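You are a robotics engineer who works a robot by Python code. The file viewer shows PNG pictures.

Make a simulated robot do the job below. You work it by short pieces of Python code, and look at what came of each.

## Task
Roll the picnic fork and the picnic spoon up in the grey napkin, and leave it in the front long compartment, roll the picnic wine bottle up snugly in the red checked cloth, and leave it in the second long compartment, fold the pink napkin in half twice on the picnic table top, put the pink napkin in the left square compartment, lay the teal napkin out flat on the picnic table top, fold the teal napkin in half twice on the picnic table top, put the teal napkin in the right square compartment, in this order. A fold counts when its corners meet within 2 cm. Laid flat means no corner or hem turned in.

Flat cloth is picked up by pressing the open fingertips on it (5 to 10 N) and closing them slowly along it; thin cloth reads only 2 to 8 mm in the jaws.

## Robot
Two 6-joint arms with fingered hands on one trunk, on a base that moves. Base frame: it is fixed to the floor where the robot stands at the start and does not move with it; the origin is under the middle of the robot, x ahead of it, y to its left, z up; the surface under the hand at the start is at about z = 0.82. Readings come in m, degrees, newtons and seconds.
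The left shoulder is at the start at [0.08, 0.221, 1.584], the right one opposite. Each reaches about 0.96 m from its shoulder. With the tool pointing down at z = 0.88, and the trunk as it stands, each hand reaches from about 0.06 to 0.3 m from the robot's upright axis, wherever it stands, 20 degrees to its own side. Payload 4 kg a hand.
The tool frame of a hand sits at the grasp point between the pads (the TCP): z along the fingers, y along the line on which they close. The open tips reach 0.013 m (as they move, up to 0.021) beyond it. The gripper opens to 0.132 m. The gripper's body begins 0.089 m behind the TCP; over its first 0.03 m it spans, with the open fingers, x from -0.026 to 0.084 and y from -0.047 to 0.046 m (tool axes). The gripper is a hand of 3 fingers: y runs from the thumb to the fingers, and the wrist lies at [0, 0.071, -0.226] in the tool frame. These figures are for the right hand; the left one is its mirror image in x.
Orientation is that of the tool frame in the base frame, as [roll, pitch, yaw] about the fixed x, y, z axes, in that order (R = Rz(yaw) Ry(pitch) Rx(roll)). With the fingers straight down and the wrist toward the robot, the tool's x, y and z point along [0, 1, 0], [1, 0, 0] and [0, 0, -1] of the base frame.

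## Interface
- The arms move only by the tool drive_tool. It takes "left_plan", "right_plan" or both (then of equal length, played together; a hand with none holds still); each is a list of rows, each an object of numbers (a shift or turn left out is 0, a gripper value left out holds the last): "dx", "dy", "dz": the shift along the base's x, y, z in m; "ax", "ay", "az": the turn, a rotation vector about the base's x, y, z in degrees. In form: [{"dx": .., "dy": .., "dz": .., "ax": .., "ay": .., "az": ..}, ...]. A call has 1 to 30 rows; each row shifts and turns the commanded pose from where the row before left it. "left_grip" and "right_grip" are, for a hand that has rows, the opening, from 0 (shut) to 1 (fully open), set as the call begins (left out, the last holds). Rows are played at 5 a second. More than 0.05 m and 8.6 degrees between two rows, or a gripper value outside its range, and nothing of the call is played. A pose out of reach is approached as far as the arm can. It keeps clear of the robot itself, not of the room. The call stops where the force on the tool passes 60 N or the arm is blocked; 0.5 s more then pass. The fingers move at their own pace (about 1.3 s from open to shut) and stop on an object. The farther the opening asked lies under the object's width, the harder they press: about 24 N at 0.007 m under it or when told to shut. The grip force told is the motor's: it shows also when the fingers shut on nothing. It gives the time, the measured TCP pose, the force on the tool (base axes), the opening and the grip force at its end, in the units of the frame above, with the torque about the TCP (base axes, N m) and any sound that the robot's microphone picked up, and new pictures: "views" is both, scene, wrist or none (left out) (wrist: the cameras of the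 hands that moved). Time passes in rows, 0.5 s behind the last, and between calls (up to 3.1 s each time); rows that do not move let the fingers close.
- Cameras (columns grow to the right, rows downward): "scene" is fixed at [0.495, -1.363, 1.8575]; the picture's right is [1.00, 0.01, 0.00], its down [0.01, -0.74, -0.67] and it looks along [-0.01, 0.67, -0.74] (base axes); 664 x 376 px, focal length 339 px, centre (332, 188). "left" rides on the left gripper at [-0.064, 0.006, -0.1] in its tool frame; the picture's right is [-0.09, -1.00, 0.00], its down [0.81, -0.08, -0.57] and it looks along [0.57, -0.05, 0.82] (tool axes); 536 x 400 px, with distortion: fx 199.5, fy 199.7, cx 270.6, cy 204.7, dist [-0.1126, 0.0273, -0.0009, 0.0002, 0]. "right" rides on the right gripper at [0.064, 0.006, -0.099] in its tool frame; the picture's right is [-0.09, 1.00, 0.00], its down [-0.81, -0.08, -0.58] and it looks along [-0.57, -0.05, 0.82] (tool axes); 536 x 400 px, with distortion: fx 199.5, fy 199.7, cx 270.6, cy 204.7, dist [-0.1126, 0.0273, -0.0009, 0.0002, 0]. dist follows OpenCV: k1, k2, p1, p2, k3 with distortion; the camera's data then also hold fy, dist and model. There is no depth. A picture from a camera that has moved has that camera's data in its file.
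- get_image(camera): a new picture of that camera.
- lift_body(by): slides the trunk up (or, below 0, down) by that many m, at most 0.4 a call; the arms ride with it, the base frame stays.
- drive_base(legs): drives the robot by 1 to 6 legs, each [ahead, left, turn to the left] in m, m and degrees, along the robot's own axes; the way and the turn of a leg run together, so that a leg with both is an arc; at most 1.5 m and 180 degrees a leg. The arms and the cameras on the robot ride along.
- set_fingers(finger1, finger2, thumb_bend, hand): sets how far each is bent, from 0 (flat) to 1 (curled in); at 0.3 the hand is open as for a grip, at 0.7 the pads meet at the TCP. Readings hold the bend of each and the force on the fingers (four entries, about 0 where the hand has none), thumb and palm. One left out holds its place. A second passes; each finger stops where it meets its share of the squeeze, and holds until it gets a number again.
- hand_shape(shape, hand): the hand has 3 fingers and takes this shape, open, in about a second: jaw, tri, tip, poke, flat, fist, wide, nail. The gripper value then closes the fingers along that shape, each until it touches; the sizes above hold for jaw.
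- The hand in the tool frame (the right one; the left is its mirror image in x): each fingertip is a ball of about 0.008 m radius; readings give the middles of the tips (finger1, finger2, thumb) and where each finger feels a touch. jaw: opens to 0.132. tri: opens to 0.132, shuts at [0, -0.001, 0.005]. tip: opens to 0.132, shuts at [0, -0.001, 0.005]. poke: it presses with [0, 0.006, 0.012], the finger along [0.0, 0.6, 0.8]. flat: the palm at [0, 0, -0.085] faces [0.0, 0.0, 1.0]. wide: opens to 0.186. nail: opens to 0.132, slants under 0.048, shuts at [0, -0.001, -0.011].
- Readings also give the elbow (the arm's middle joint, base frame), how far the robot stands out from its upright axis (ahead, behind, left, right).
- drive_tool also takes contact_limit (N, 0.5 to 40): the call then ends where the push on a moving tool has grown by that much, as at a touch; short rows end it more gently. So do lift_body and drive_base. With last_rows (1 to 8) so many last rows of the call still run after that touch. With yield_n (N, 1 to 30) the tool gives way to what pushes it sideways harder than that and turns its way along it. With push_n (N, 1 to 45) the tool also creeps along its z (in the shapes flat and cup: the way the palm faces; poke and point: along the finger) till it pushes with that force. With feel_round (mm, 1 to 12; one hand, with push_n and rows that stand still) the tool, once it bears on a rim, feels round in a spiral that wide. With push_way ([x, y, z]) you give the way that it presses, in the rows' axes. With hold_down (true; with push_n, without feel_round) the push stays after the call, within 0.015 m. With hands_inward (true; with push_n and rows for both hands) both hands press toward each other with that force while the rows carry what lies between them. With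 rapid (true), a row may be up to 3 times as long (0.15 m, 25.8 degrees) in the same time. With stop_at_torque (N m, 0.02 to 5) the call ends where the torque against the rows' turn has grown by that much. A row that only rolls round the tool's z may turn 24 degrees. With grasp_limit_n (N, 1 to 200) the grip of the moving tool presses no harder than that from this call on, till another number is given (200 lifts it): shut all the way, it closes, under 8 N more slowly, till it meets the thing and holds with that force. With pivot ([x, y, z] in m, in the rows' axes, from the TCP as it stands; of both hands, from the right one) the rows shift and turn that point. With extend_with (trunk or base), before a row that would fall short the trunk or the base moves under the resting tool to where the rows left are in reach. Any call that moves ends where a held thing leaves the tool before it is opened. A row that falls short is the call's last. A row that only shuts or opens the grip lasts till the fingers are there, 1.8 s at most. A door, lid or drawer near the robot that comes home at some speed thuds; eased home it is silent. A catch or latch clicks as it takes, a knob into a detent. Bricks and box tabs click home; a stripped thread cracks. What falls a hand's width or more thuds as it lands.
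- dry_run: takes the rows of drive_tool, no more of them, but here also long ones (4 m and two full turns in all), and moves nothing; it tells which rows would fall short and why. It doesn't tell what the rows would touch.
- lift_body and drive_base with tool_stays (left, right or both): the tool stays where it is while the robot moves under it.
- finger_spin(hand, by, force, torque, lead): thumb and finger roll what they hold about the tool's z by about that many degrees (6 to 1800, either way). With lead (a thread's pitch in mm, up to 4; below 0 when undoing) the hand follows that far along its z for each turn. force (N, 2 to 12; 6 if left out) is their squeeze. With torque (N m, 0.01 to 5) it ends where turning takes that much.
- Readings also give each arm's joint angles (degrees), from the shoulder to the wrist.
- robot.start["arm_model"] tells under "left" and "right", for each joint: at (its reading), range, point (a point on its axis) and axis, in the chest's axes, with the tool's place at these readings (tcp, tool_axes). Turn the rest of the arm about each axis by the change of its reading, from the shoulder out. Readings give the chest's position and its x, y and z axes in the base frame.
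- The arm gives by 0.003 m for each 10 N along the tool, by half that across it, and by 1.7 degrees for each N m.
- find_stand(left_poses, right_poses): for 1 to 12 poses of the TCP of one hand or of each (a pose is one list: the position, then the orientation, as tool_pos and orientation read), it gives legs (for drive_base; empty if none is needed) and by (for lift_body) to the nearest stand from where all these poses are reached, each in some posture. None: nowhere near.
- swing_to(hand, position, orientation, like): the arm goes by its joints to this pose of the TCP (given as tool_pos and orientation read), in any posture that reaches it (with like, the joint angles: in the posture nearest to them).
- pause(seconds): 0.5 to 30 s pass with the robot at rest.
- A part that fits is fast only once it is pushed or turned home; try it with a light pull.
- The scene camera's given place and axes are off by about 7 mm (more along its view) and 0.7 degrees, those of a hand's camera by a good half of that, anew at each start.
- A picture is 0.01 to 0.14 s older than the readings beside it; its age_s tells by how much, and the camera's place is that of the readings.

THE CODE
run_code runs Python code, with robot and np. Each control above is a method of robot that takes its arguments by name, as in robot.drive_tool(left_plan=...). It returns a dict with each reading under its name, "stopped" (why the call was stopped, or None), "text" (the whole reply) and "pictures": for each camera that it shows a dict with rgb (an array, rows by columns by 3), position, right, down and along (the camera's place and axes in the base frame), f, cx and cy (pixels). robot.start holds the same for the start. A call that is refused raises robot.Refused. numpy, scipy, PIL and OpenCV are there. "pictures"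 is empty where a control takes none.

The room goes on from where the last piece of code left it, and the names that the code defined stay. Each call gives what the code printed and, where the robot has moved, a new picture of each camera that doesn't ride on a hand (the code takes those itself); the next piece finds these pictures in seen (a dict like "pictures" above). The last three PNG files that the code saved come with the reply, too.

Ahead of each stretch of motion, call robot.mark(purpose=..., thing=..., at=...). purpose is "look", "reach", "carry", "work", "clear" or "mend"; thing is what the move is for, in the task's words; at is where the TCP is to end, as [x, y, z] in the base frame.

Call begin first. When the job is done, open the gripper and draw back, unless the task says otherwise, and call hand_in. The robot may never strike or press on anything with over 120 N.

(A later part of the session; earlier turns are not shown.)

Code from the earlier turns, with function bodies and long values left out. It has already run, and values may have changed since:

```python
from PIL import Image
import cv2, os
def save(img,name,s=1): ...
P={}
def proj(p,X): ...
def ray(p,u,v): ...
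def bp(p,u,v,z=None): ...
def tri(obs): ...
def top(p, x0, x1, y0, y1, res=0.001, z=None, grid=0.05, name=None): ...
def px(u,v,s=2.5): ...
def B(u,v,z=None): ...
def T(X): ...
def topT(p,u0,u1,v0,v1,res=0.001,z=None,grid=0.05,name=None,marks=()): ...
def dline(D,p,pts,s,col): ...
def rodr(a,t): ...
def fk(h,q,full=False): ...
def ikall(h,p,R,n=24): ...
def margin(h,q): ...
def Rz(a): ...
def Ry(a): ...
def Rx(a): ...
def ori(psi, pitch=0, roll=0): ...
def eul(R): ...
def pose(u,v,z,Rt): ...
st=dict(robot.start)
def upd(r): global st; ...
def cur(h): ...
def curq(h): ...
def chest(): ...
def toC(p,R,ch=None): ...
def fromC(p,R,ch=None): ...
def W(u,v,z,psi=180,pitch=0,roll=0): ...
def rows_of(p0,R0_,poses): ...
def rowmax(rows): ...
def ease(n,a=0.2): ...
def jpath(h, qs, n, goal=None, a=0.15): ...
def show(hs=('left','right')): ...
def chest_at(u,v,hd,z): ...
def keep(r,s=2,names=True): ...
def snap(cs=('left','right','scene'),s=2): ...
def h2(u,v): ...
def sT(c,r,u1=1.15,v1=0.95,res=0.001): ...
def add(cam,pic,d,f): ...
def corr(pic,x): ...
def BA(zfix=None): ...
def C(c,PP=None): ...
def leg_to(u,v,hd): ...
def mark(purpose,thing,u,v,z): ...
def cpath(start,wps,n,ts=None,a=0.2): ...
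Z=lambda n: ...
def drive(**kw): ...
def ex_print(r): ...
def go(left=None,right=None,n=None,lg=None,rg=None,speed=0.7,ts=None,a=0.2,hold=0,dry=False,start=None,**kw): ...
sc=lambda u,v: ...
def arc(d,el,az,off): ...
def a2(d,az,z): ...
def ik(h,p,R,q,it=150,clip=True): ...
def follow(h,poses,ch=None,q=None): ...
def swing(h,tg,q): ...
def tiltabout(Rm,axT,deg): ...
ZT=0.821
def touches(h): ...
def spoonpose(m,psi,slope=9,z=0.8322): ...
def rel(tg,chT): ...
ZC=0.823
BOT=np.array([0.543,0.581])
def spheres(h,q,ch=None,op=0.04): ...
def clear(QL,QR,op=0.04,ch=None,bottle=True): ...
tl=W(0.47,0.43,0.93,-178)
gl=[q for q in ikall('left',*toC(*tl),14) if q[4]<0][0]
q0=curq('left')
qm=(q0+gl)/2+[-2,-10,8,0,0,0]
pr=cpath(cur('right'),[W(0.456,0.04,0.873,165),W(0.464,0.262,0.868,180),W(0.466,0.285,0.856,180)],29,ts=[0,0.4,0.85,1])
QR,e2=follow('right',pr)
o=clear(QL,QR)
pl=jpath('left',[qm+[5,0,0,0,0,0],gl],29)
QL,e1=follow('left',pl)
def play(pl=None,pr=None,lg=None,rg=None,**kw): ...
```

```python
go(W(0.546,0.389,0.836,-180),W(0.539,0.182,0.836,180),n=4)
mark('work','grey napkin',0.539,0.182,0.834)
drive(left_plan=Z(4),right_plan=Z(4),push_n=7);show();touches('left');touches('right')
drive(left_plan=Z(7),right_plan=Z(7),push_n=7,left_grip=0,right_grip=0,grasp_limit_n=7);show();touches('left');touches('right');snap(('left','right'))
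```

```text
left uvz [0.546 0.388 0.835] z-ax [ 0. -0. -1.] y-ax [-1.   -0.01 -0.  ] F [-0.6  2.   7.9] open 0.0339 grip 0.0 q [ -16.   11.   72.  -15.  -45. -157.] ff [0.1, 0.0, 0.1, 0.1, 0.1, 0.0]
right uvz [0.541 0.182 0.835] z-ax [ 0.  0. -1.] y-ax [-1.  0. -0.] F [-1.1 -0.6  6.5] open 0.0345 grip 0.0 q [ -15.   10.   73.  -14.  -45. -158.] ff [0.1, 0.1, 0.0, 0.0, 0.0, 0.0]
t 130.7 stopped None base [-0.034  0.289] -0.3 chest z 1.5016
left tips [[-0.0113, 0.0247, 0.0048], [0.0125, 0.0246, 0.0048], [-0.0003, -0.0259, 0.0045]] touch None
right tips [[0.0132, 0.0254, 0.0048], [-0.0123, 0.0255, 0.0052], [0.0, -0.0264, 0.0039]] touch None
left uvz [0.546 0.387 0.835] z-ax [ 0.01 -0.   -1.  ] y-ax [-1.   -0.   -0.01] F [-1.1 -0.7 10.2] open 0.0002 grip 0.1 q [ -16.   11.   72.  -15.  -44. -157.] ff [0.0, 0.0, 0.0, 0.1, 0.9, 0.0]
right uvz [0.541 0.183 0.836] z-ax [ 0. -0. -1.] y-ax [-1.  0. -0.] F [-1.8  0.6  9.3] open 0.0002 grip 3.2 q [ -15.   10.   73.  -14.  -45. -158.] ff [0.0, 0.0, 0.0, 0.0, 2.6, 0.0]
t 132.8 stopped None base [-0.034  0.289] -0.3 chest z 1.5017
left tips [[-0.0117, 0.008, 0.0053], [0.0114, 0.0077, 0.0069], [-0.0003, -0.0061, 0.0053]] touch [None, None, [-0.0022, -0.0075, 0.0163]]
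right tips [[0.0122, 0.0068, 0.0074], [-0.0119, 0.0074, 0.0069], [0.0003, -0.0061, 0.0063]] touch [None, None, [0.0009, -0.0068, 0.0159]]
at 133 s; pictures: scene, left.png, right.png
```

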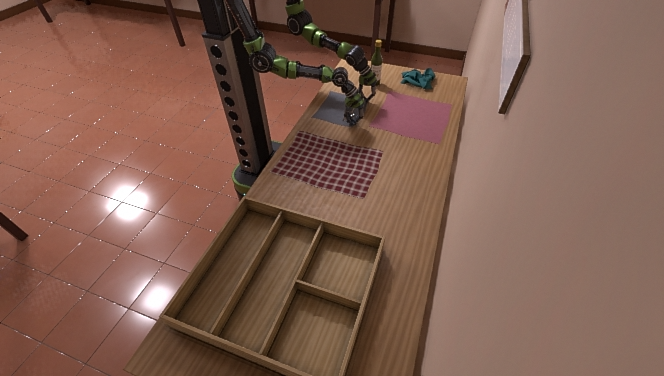

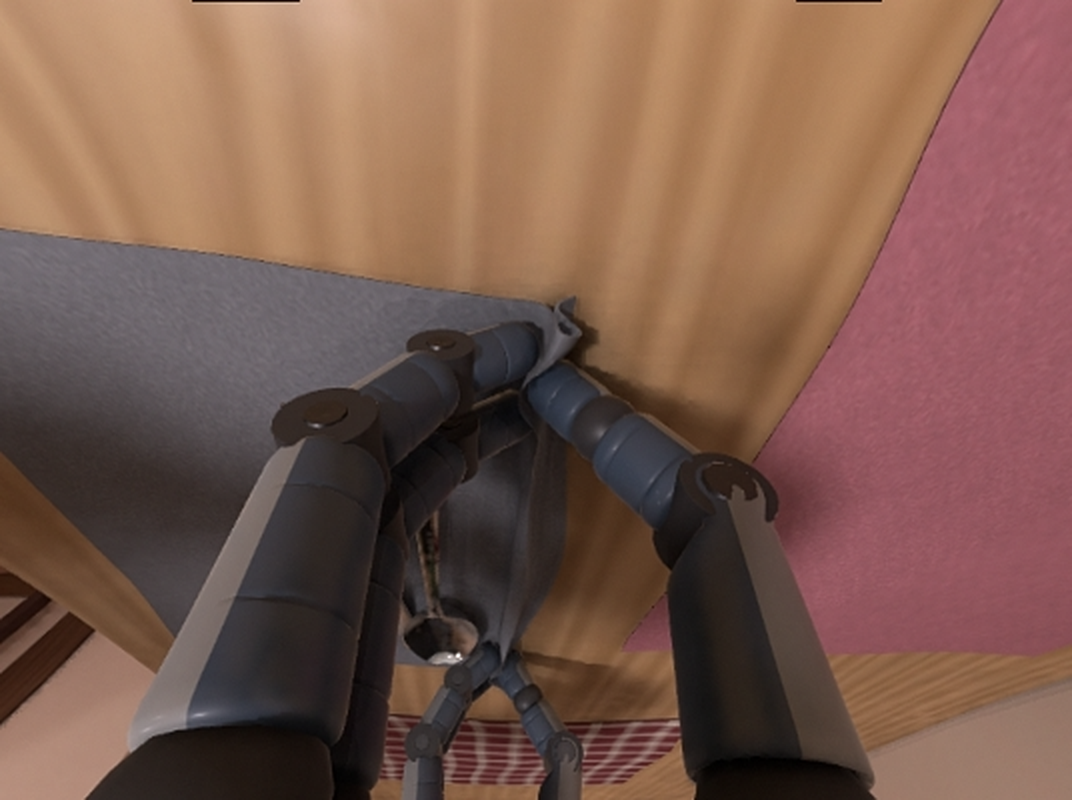

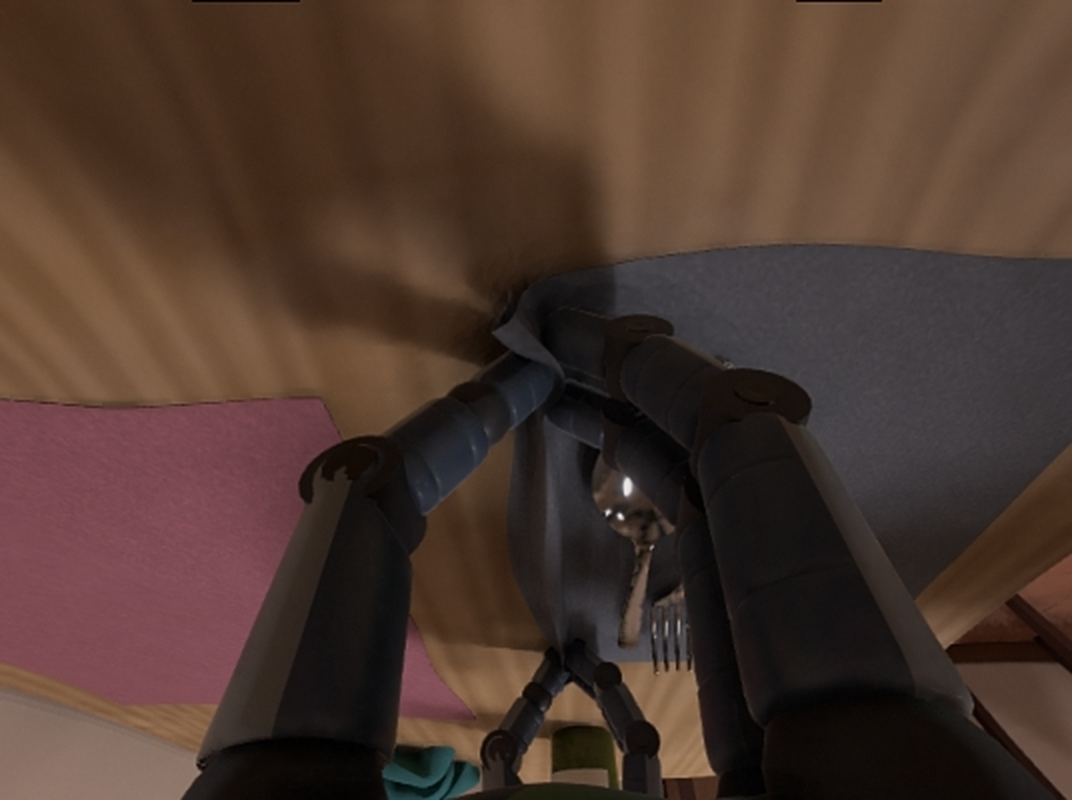

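```python
print(T(bp(C('right'),*h2(593,495),0.835)),T(bp(C('right'),*h2(630,645),0.826)),T(bp(C('left'),*h2(478,632),0.835)),T(bp(C('left'),*h2(405,632),0.835)))
VL,VR=0.389,0.181
def both(u,z,pit=0,du=0.0,vl=None,vr=None):
    return W(u+du,VL if vl is None else vl,z,-180,pit),W(u,VR if vr is None else vr,z,180,pit)
def go2(lst,**kw):
    return go([a for a,b in lst],[b for a,b in lst],**kw)
path=[both(0.54,0.85,8,0.004),both(0.522,0.866,30,0.003),both(0.497,0.864,50,0.002)]
ps=go2(path,dry=True,n=14)
QL,_=follow('left',ps['left']);QR,_=follow('right',ps['right']);_=clear(QL,QR,0.0)
```

```text
[0.529 0.234 0.835] [0.507 0.388 0.826] [0.528 0.235 0.835] [0.488 0.23  0.835]
left n 14 ik err 0.0001 margin 15.5 maxdq 16.7 end [ -27.  -11.   78. -127.  -35.  -47.]
right n 14 ik err 0.0001 margin 14.2 maxdq 17.7 end [ -26.  -12.   78. -129.  -34.  -45.]
every row is in reach
min hand-hand 0.089 bottle 0.080 table L 0.007 R 0.006
at 133 s; pictures: scene
```

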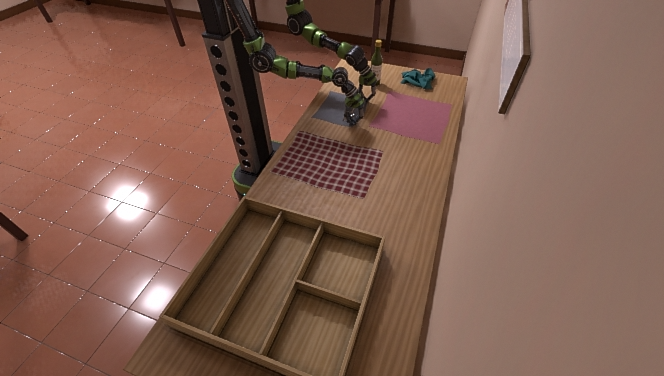

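```python
mark('work','grey napkin',0.497,VR,0.864)
go2(path,n=17,lg=0,rg=0,grasp_limit_n=15);show();snap()
def scrop(u0,u1,v0,v1,name='a.png',z0=0.82,z1=0.95,w=1000):
    pts=np.array([B(u,v,z) for u in(u0,u1) for v in(v0,v1) for z in(z0,z1)]);q=proj(C('scene'),pts)
    a=np.maximum(np.floor(q.min(0)).astype(int),0);b=np.ceil(q.max(0)).astype(int)
    im=P['scene']['rgb'][a[1]:b[1],a[0]:b[0]];save(np.clip(im*1.25,0,255).astype(np.uint8),name,w/max(im.shape[:2]))
scrop(0.28,0.62,0.12,0.45)
```

```text
left uvz [0.498 0.389 0.86 ] z-ax [ 0.76 -0.01 -0.65] y-ax [-0.65  0.   -0.76] F [ 0.5 -5.4 -0.6] open 0.0002 grip 15.3 q [ -27.  -11.   77. -128.  -35.  -46.] ff [0.1, 0.0, 0.0, 0.0, 0.0, 0.0]
right uvz [0.496 0.182 0.86 ] z-ax [ 0.76  0.   -0.65] y-ax [-0.65 -0.01 -0.76] F [-0.1  6.7  0.2] open 0.0002 grip 15.0 q [ -26.  -12.   77. -131.  -35.  -44.] ff [0.0, 0.0, 0.0, 0.0, 0.1, 0.0]
t 136.7 stopped None base [-0.034  0.289] -0.3 chest z 1.5016
at 138 s; pictures: scene, left.png, right.png, a.png
```

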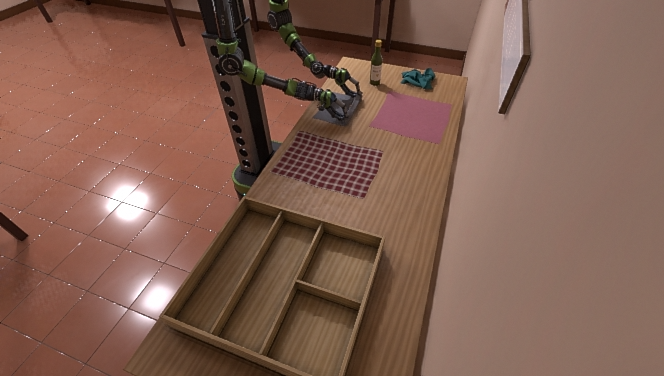

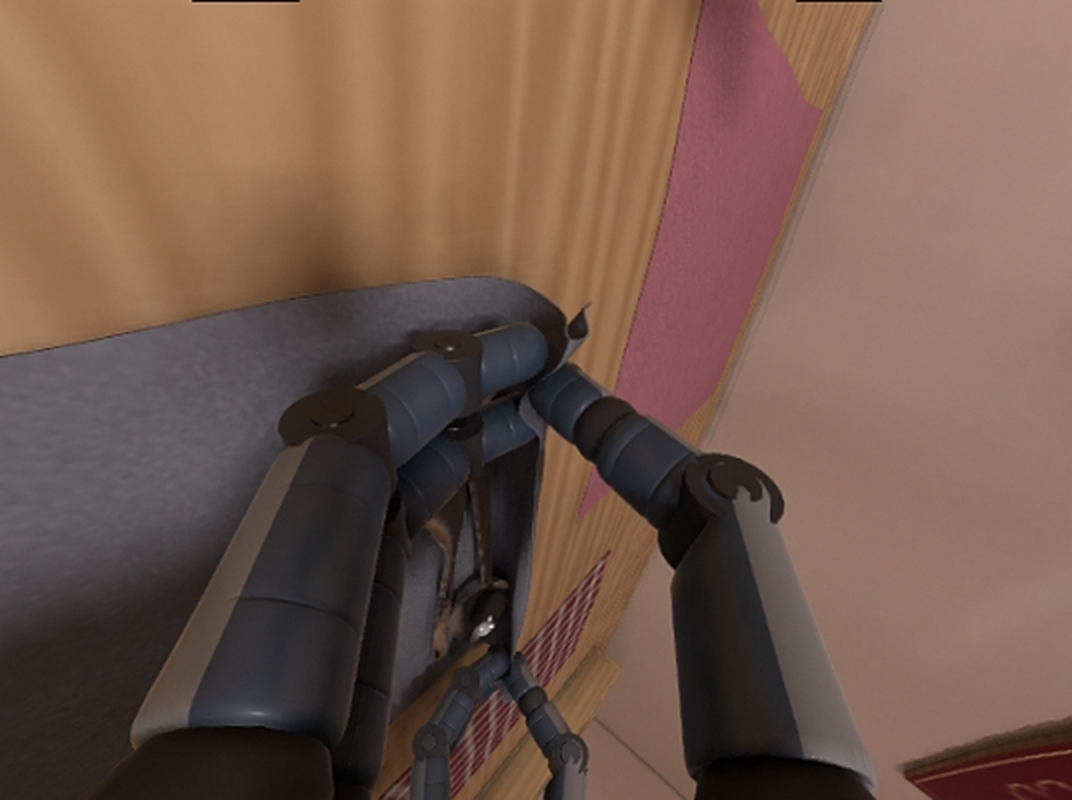

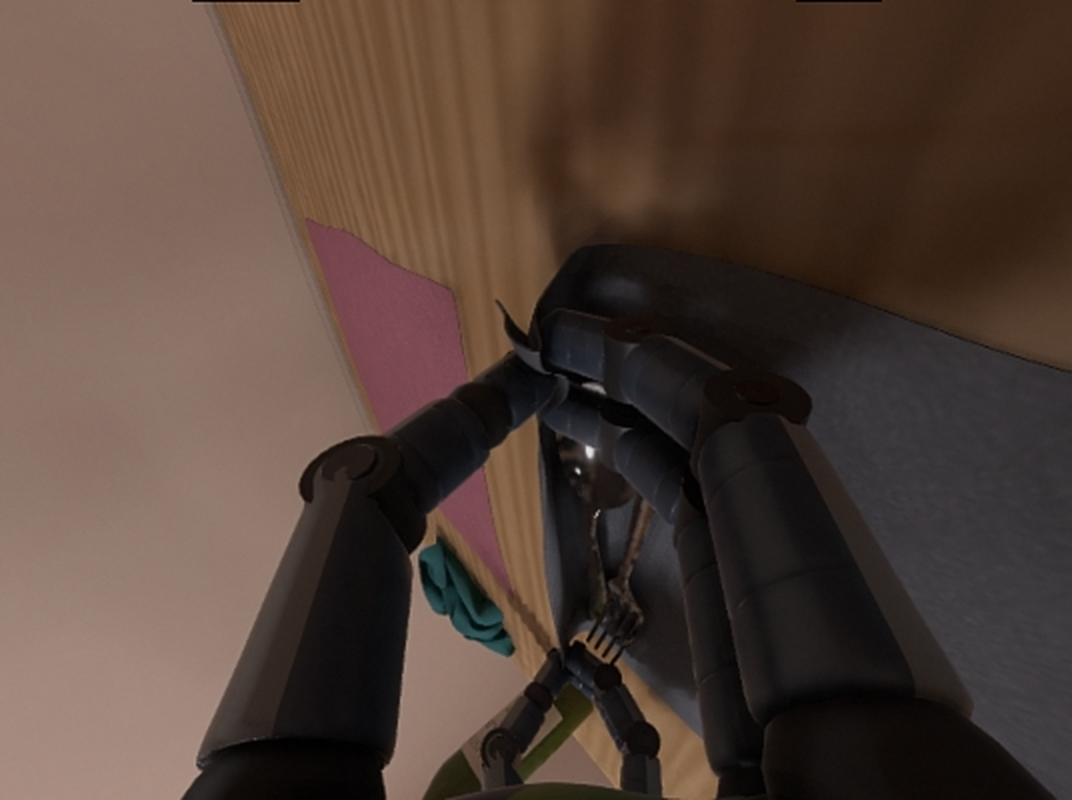

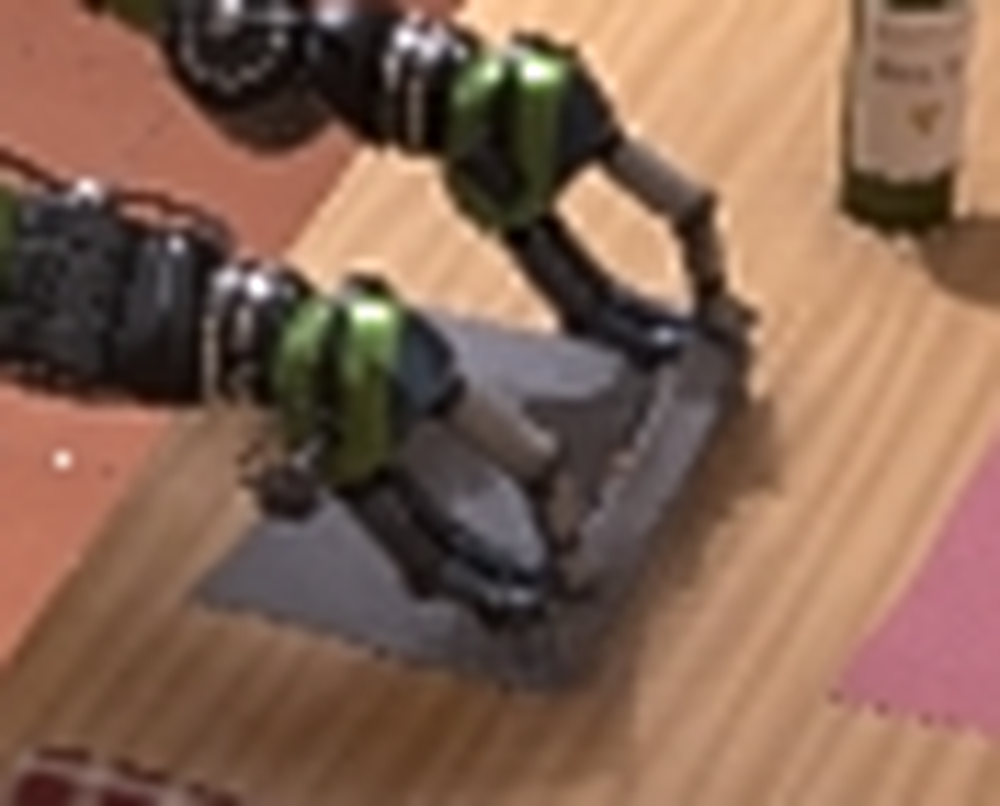

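```python
print('fork end',T(bp(C('left'),*h2(440,655),0.826)),'bowl',T(bp(C('left'),*h2(483,612),0.835)),'neck',T(bp(C('left'),*h2(487,580),0.84)),'fork head',T(bp(C('left'),*h2(445,525),0.826)))
print('tines',T(bp(C('right'),*h2(606,650),0.84)),'spoon end',T(bp(C('right'),*h2(597,608),0.826)),'bowl',T(bp(C('right'),*h2(595,470),0.835)))
print('fold',T(bp(C('right'),*h2(585,247),0.826)),T(bp(C('left'),*h2(490,277),0.826)))
save(np.clip(P['right']['rgb'][110:350,230:400]*2.0,0,255).astype(np.uint8),'right.png',4)
save(np.clip(P['left']['rgb'][120:360,170:330]*1.6,0,255).astype(np.uint8),'left.png',4)
```

```text
fork end [0.473 0.197 0.826] bowl [0.5   0.225 0.835] neck [0.498 0.268 0.84 ] fork head [0.486 0.31  0.826]
tines [0.485 0.376 0.84 ] spoon end [0.506 0.372 0.826] bowl [0.499 0.235 0.835]
fold [0.51  0.151 0.826] [0.511 0.412 0.826]
at 138 s; pictures: right.png, left.png
```

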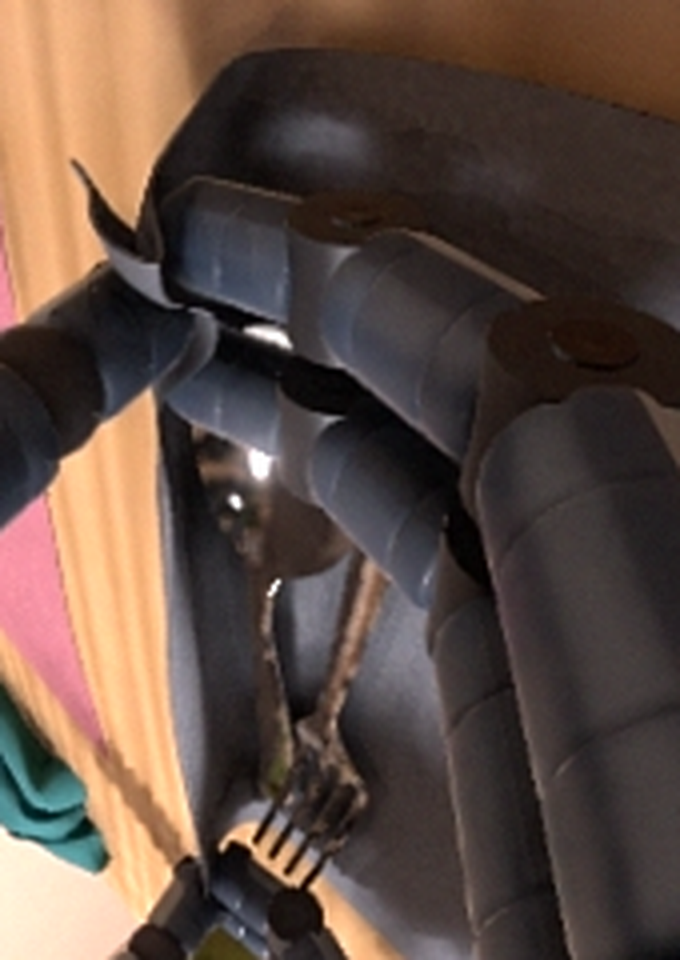

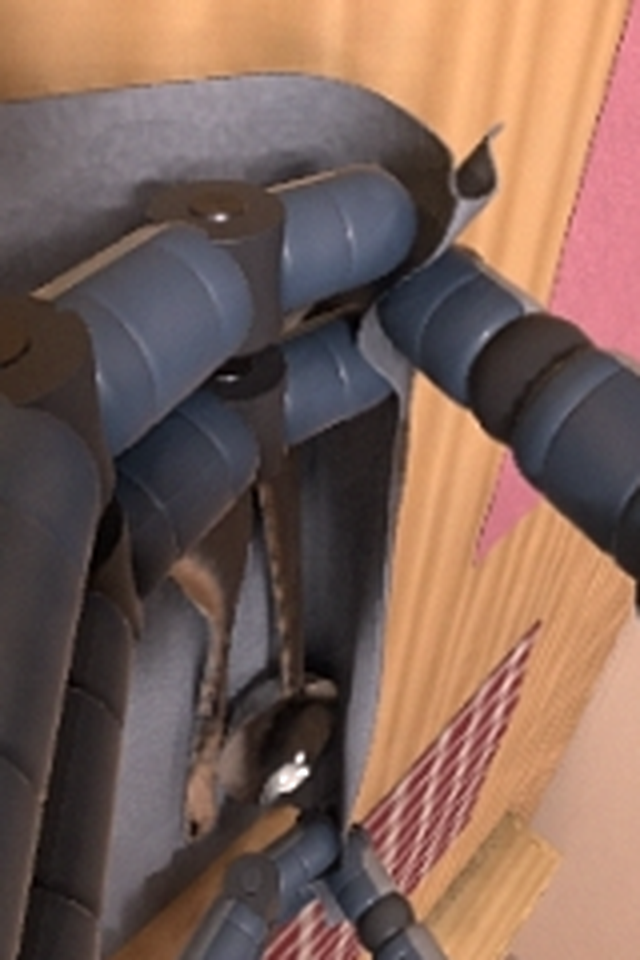

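```python
VL,VR=0.386,0.184
go2([both(0.475,0.862,48,0.002),both(0.458,0.852,46,0.002)],n=7);show();snap(('left','right'))
def zoom():
    save(np.clip(P['right']['rgb'][90:380,170:400]*1.9,0,255).astype(np.uint8),'right.png',3.5)
    save(np.clip(P['left']['rgb'][90:380,140:370]*1.4,0,255).astype(np.uint8),'left.png',3.5)
zoom()
```

```text
left uvz [0.461 0.385 0.852] z-ax [ 0.72  0.   -0.69] y-ax [-0.69 -0.   -0.72] F [-0.4 -1.9  0.9] open 0.0002 grip 15.3 q [ -32.  -15.   81. -118.  -37.  -54.] ff [0.0, 0.6, 0.1, 0.0, 0.0, 0.0]
right uvz [0.457 0.183 0.852] z-ax [ 0.72 -0.   -0.69] y-ax [-0.69  0.   -0.72] F [0.  2.4 0.2] open 0.0002 grip 14.6 q [ -30.  -16.   82. -120.  -36.  -53.] ff [0.0, 0.1, 0.0, 0.1, 0.1, 0.0]
t 142.7 stopped None base [-0.034  0.289] -0.3 chest z 1.5015
at 143 s; pictures: scene, right.png, left.png
```

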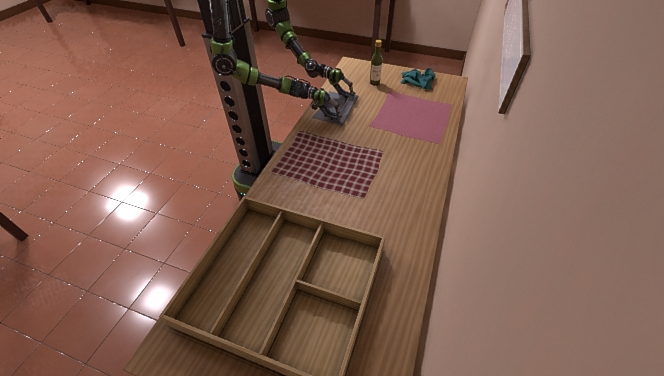

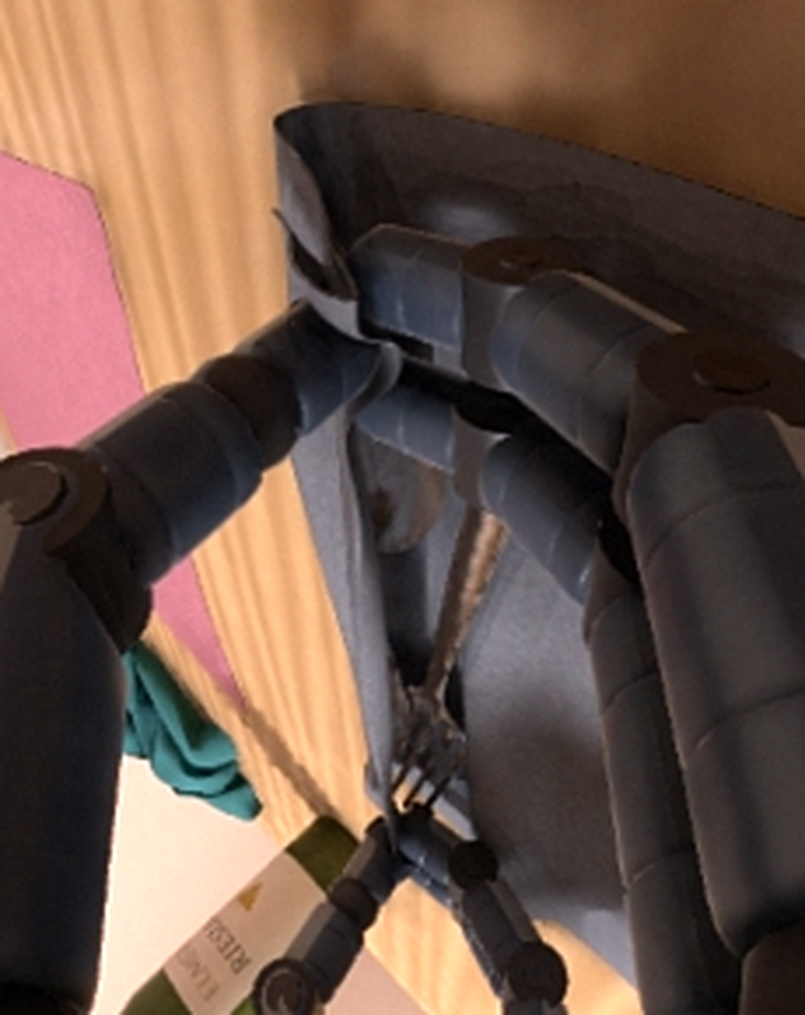

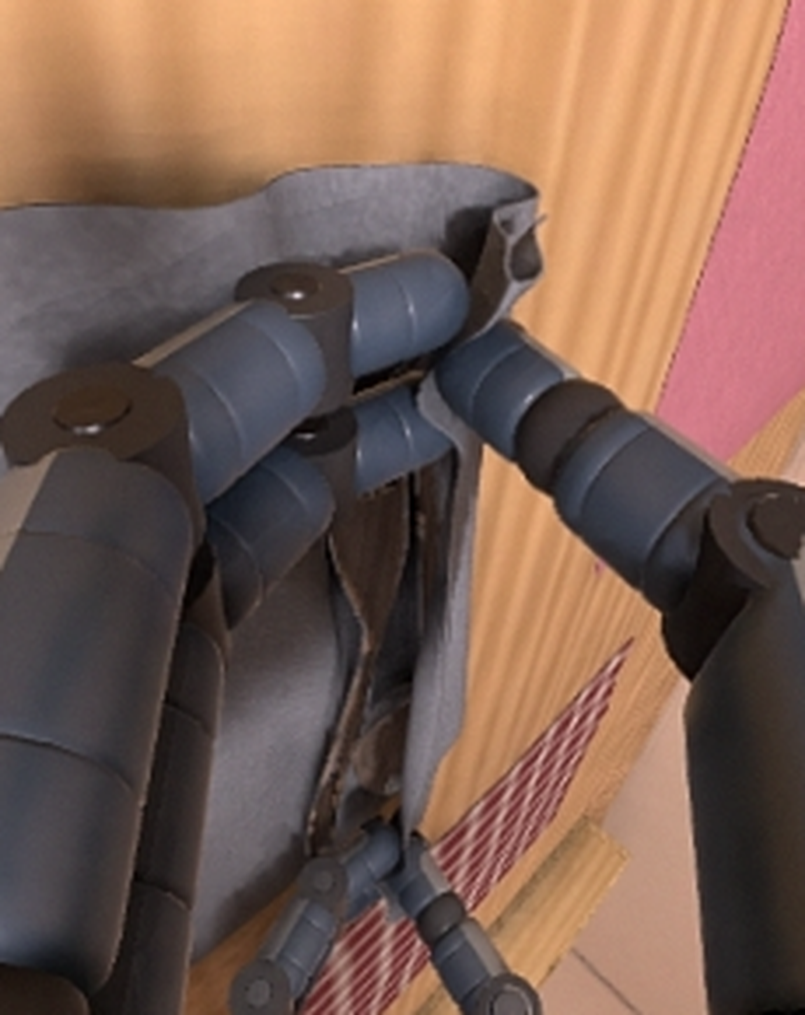

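```python
zl=lambda x,y:(140+(x+.5)/3.5-.5,90+(y+.5)/3.5-.5);zr=lambda x,y:(170+(x+.5)/3.5-.5,90+(y+.5)/3.5-.5)
for n,o in dict(fneck=[(C('left'),*zl(367,650)),(C('right'),*zr(436,690))]).items():
    X,e=tri(o);print(n,T(X),e)
print('fork head',T(bp(C('left'),*zl(370,530),0.828)),'end',T(bp(C('left'),*zl(320,850),0.826)),'handle',T(bp(C('right'),*zr(485,520),0.83)))
print('fold',T(bp(C('right'),*zr(277,122),0.832)),T(bp(C('left'),*zl(538,190),0.832)),'wrinkle',T(bp(C('left'),*zl(280,178),0.828)))
print('near edge',T(bp(C('left'),*zl(195,955),ZC)))
snap(('scene',));topT(C('scene'),0.26,0.62,0.1,0.48,res=0.0005,z=ZC,grid=0.02,name='top.png')
```

```text
fneck [0.456 0.3   0.837] [np.float64(5.2682979406448644e-05), np.float64(5.268297940647176e-05)]
fork head [0.464 0.33  0.828] end [0.444 0.175 0.826] handle [0.446 0.23  0.83 ]
fold [0.496 0.152 0.832] [0.504 0.405 0.832] wrinkle [0.444 0.417 0.828]
near edge [0.394 0.17  0.823]
at 146 s; pictures: top.png
```

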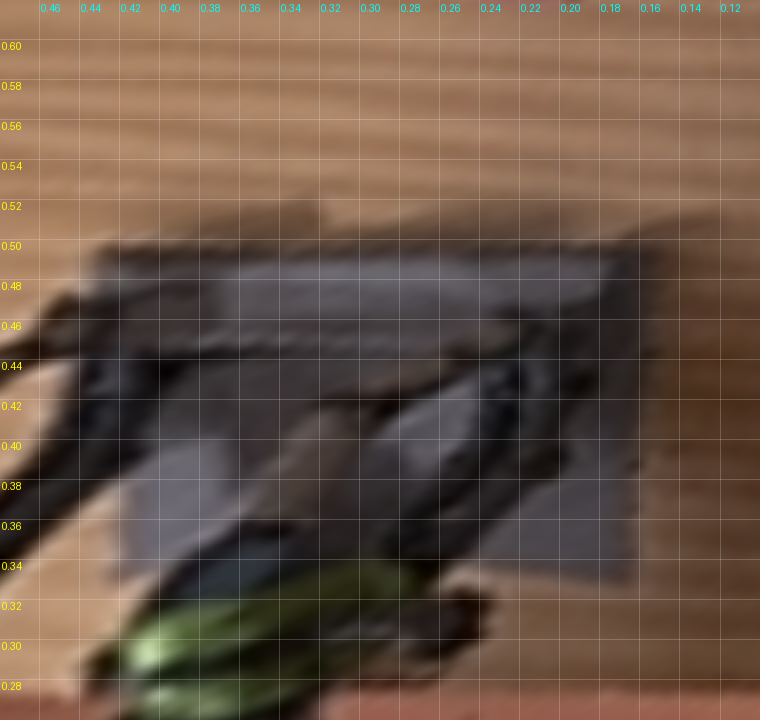

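```python
VL,VR=0.385,0.185
go2([both(0.445,0.856,48,0.006)],n=4)
go2([both(0.44,0.860,49,0.005),both(0.415,0.862,45,0.003),both(0.385,0.875,25),both(0.365,0.885,5)],n=14,ts=[0,0.2,0.5,0.78,1],lg=0.09,rg=0.09,a=0.1);show();snap()
scrop(0.28,0.62,0.12,0.45)
```

```text
left uvz [0.365 0.384 0.887] z-ax [ 0.09  0.   -1.  ] y-ax [-1.    0.   -0.09] F [-0.5 -1.1  0.2] open 0.0121 grip 0.2 q [ -29.  -19.  110.  -25.  -53. -143.] ff [0.0, 0.1, 0.0, 0.1, 0.0, 0.0]
right uvz [0.363 0.185 0.885] z-ax [ 0.09 -0.   -1.  ] y-ax [-1.   -0.   -0.09] F [ 0.3 -0.6  0. ] open 0.0124 grip 0.0 q [ -28.  -19.  110.  -25.  -52. -144.] ff [0.0, 0.0, 0.0, 0.0, 0.1, 0.0]
t 154.3 stopped None base [-0.034  0.289] -0.3 chest z 1.5016
at 154 s; pictures: scene, left.png, right.png, a.png
```

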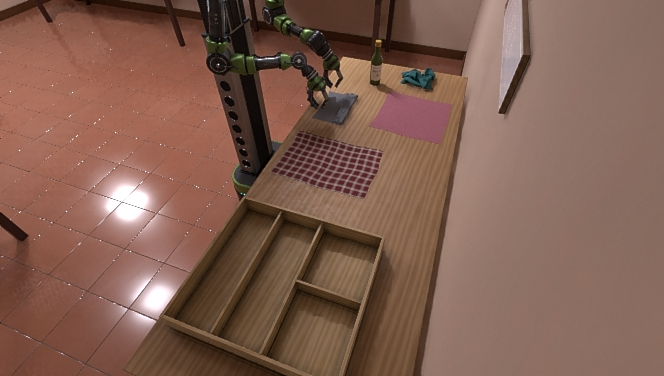

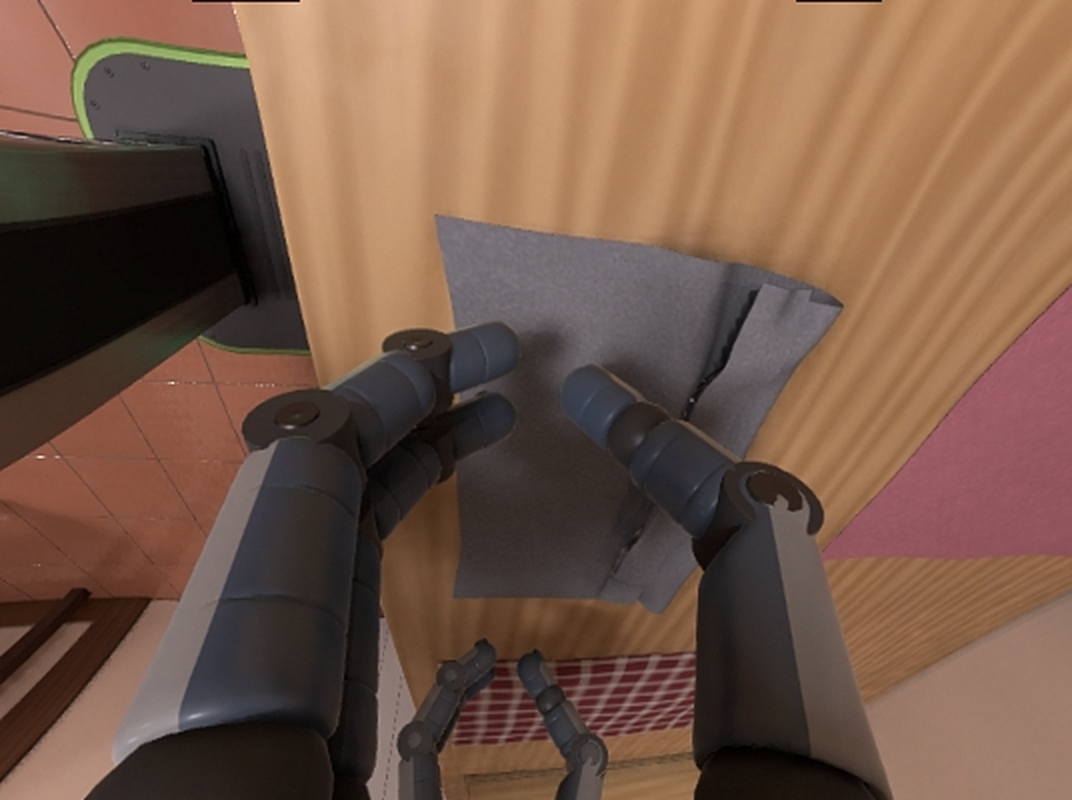

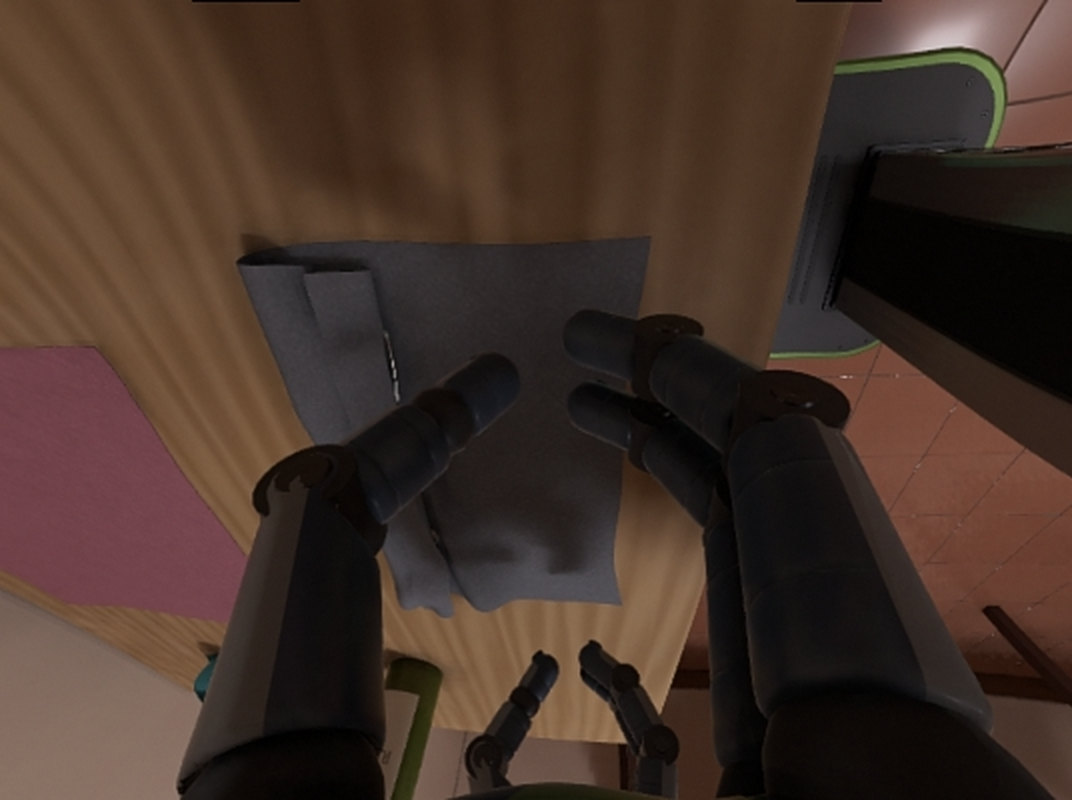

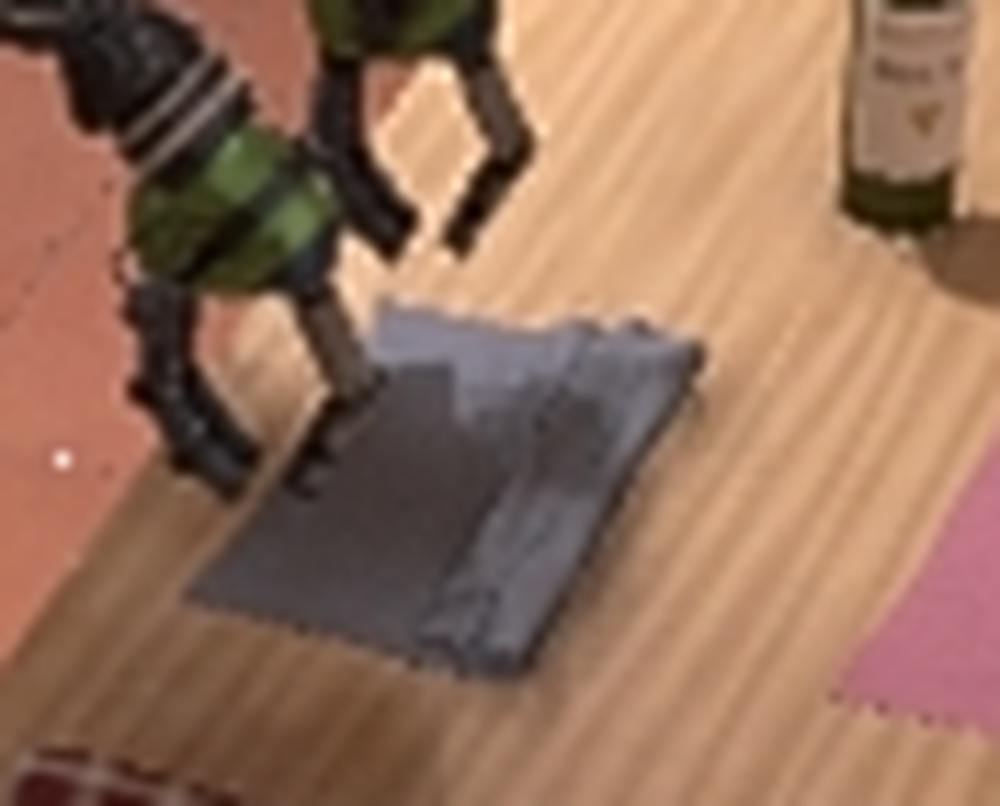

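```python
def brighten(p,g):
    q=dict(p);q['rgb']=np.clip(p['rgb'].astype(float)*g,0,255).astype(np.uint8);return q
def tops(u0,u1,v0,v1,res=0.0004,z=None,grid=0.02,cams=('left','right'),gain=dict(left=1.3,right=1.9,scene=1.3),name='top.png',marks=()):
    ims=[]
    for c in cams:
        topT(brighten(C(c),gain[c]),u0,u1,v0,v1,res=res,z=ZC if z is None else z,grid=grid,name='_t.png',marks=marks);ims.append(np.array(Image.open('_t.png')))
    os.remove('_t.png')
    Image.fromarray(np.hstack(ims) if (v1-v0)<(u1-u0)*1.15 else np.vstack(ims)).save(name)
tops(0.30,0.52,0.13,0.45,res=0.00033,z=0.83)
save(np.clip(P['left']['rgb'][115:225,330:435]*1.4,0,255).astype(np.uint8),'left.png',8)
save(np.clip(P['right']['rgb'][105:215,110:215]*2.4,0,255).astype(np.uint8),'right.png',8)
```

```text
at 154 s; pictures: top.png, left.png, right.png
```

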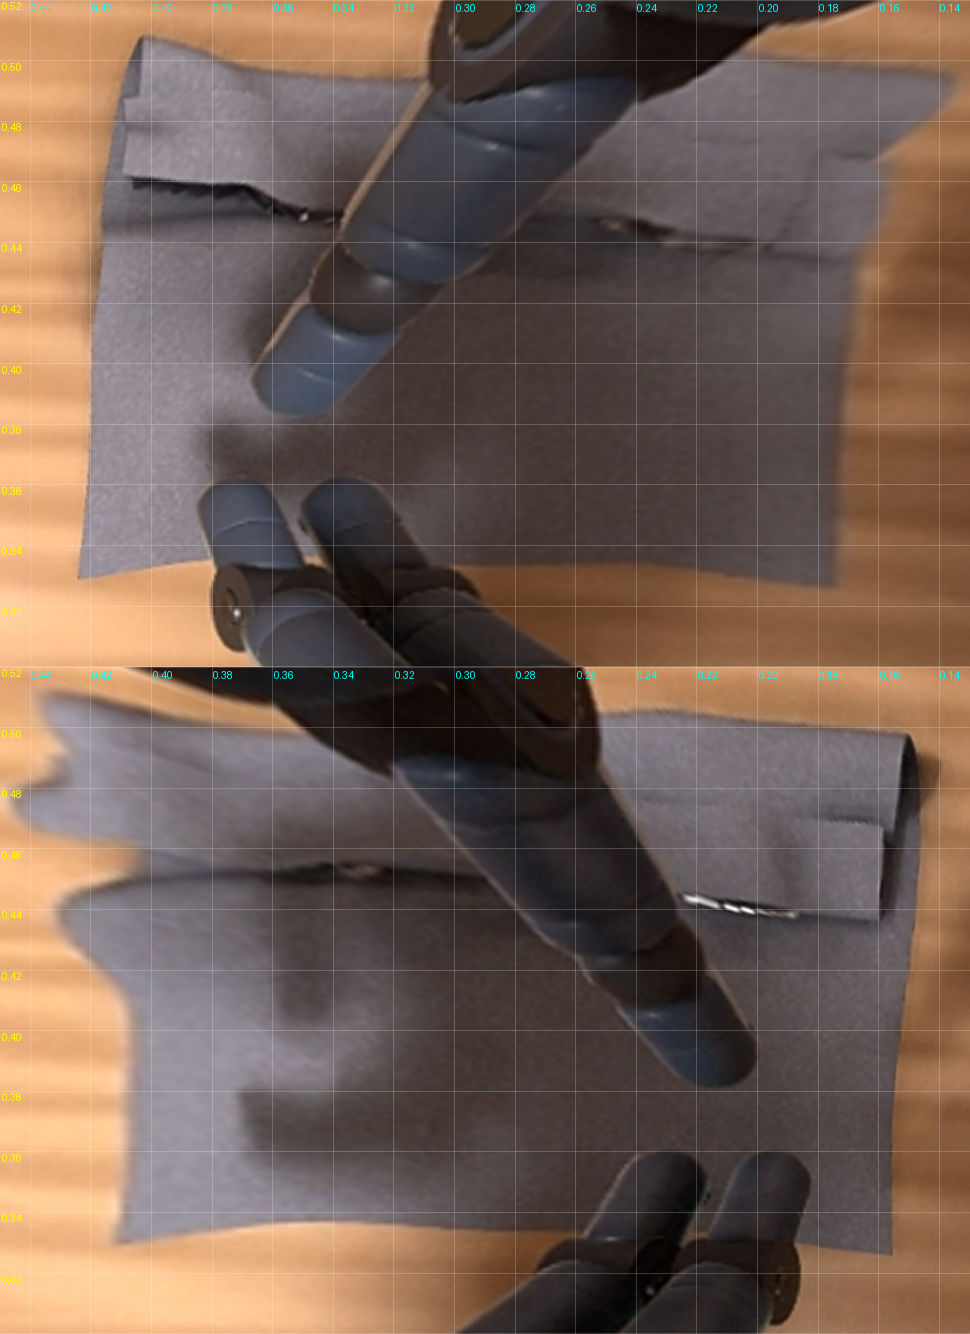

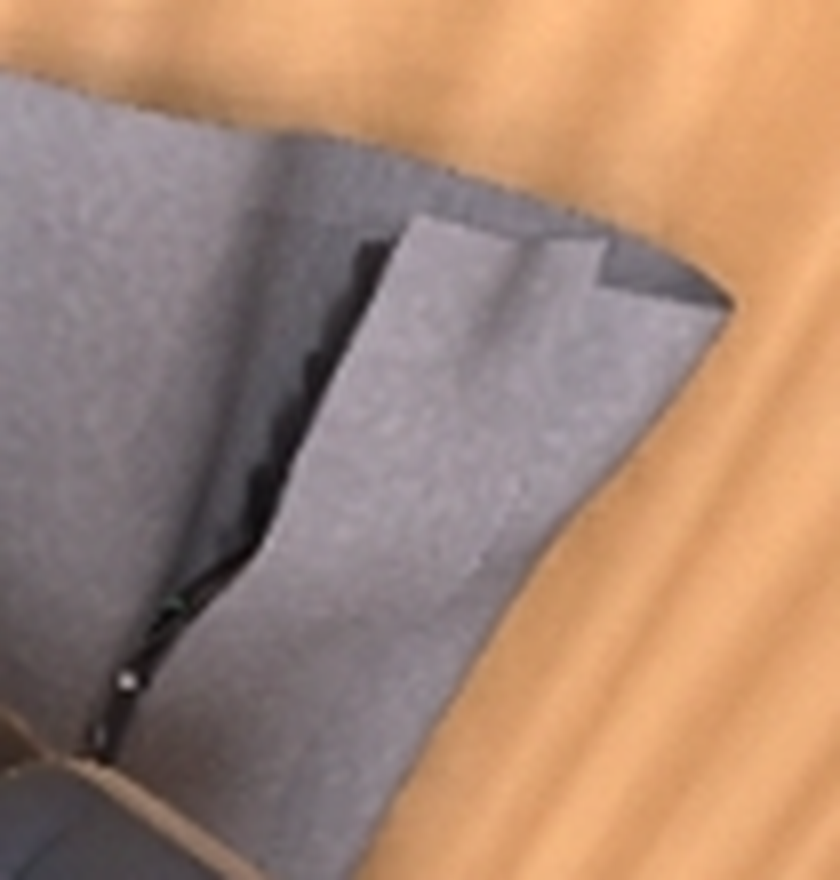

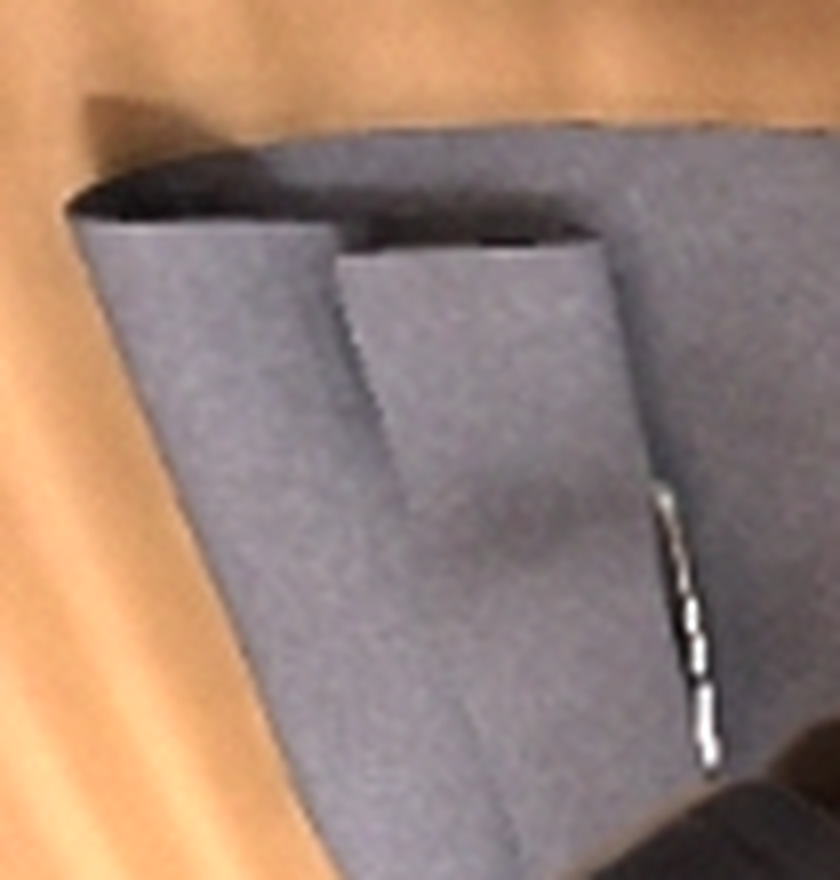

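```python
def W2(ul,vl,ur,vr,z,pit=0,zl=None):return W(ul,vl,z if zl is None else zl,-180,pit),W(ur,vr,z,180,pit)
def pinch(hands=('left','right'),f=6,lim=7,n1=3,n2=5):
    a={h+'_plan':Z(n1) for h in hands};drive(**a,push_n=f)
    print('pressed',[(T(cur(h)[0]).round(4),st[h+'_force'][2]) for h in hands])
    a={h+'_plan':Z(n2) for h in hands};a.update({h+'_grip':0 for h in hands});drive(**a,push_n=f,grasp_limit_n=lim)
mark('reach','grey napkin',0.345,0.19,0.835)
go2([W2(0.351,0.385,0.346,0.19,0.858),W2(0.3495,0.385,0.3445,0.19,0.8355)],n=7,lg=0.16,rg=0.16);show();snap(('left','right'))
tops(0.30,0.40,0.15,0.44,res=0.0003,name='a.png')
mark('work','grey napkin',0.52,0.19,0.85)
pinch();show();snap(('left','right'));zoom()
```

```text
left uvz [0.349 0.385 0.835] z-ax [ 0. -0. -1.] y-ax [-1. -0. -0.] F [-0.6 -0.   0.6] open 0.0214 grip 0.0 q [ -28.  -17.  102.  -24.  -50. -142.] ff [0.2, 0.1, 0.0, 0.0, 0.0, 0.0]
right uvz [0.344 0.189 0.836] z-ax [ 0.  0. -1.] y-ax [-1.  0. -0.] F [-0.7  0.3 -0.2] open 0.0213 grip 0.2 q [ -28.  -18.  102.  -23.  -50. -142.] ff [0.1, 0.0, 0.0, 0.0, 0.1, 0.1]
t 156.2 stopped None base [-0.034  0.289] -0.3 chest z 1.5016
pressed [(array([0.349, 0.385, 0.834]), 5.5), (array([0.345, 0.188, 0.835]), 7.4)]
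left uvz [0.349 0.385 0.835] z-ax [ 0.01 -0.   -1.  ] y-ax [-1.   -0.   -0.01] F [-0.2 -1.6  5.9] open 0.0 grip 6.4 q [ -28.  -17.  101.  -24.  -50. -142.] ff [0.0, 0.5, 0.1, 0.0, 3.8, 0.1]
right uvz [0.345 0.189 0.834] z-ax [ 0.01  0.01 -1.  ] y-ax [-1.    0.   -0.01] F [-0.1 -0.  10.7] open 0.0 grip 7.5 q [ -28.  -18.  102.  -23.  -49. -142.] ff [1.4, 1.1, 0.1, 0.1, 0.0, 0.0]
t 158.9 stopped None base [-0.034  0.289] -0.3 chest z 1.5012
at 159 s; pictures: scene, a.png, right.png, left.png
```

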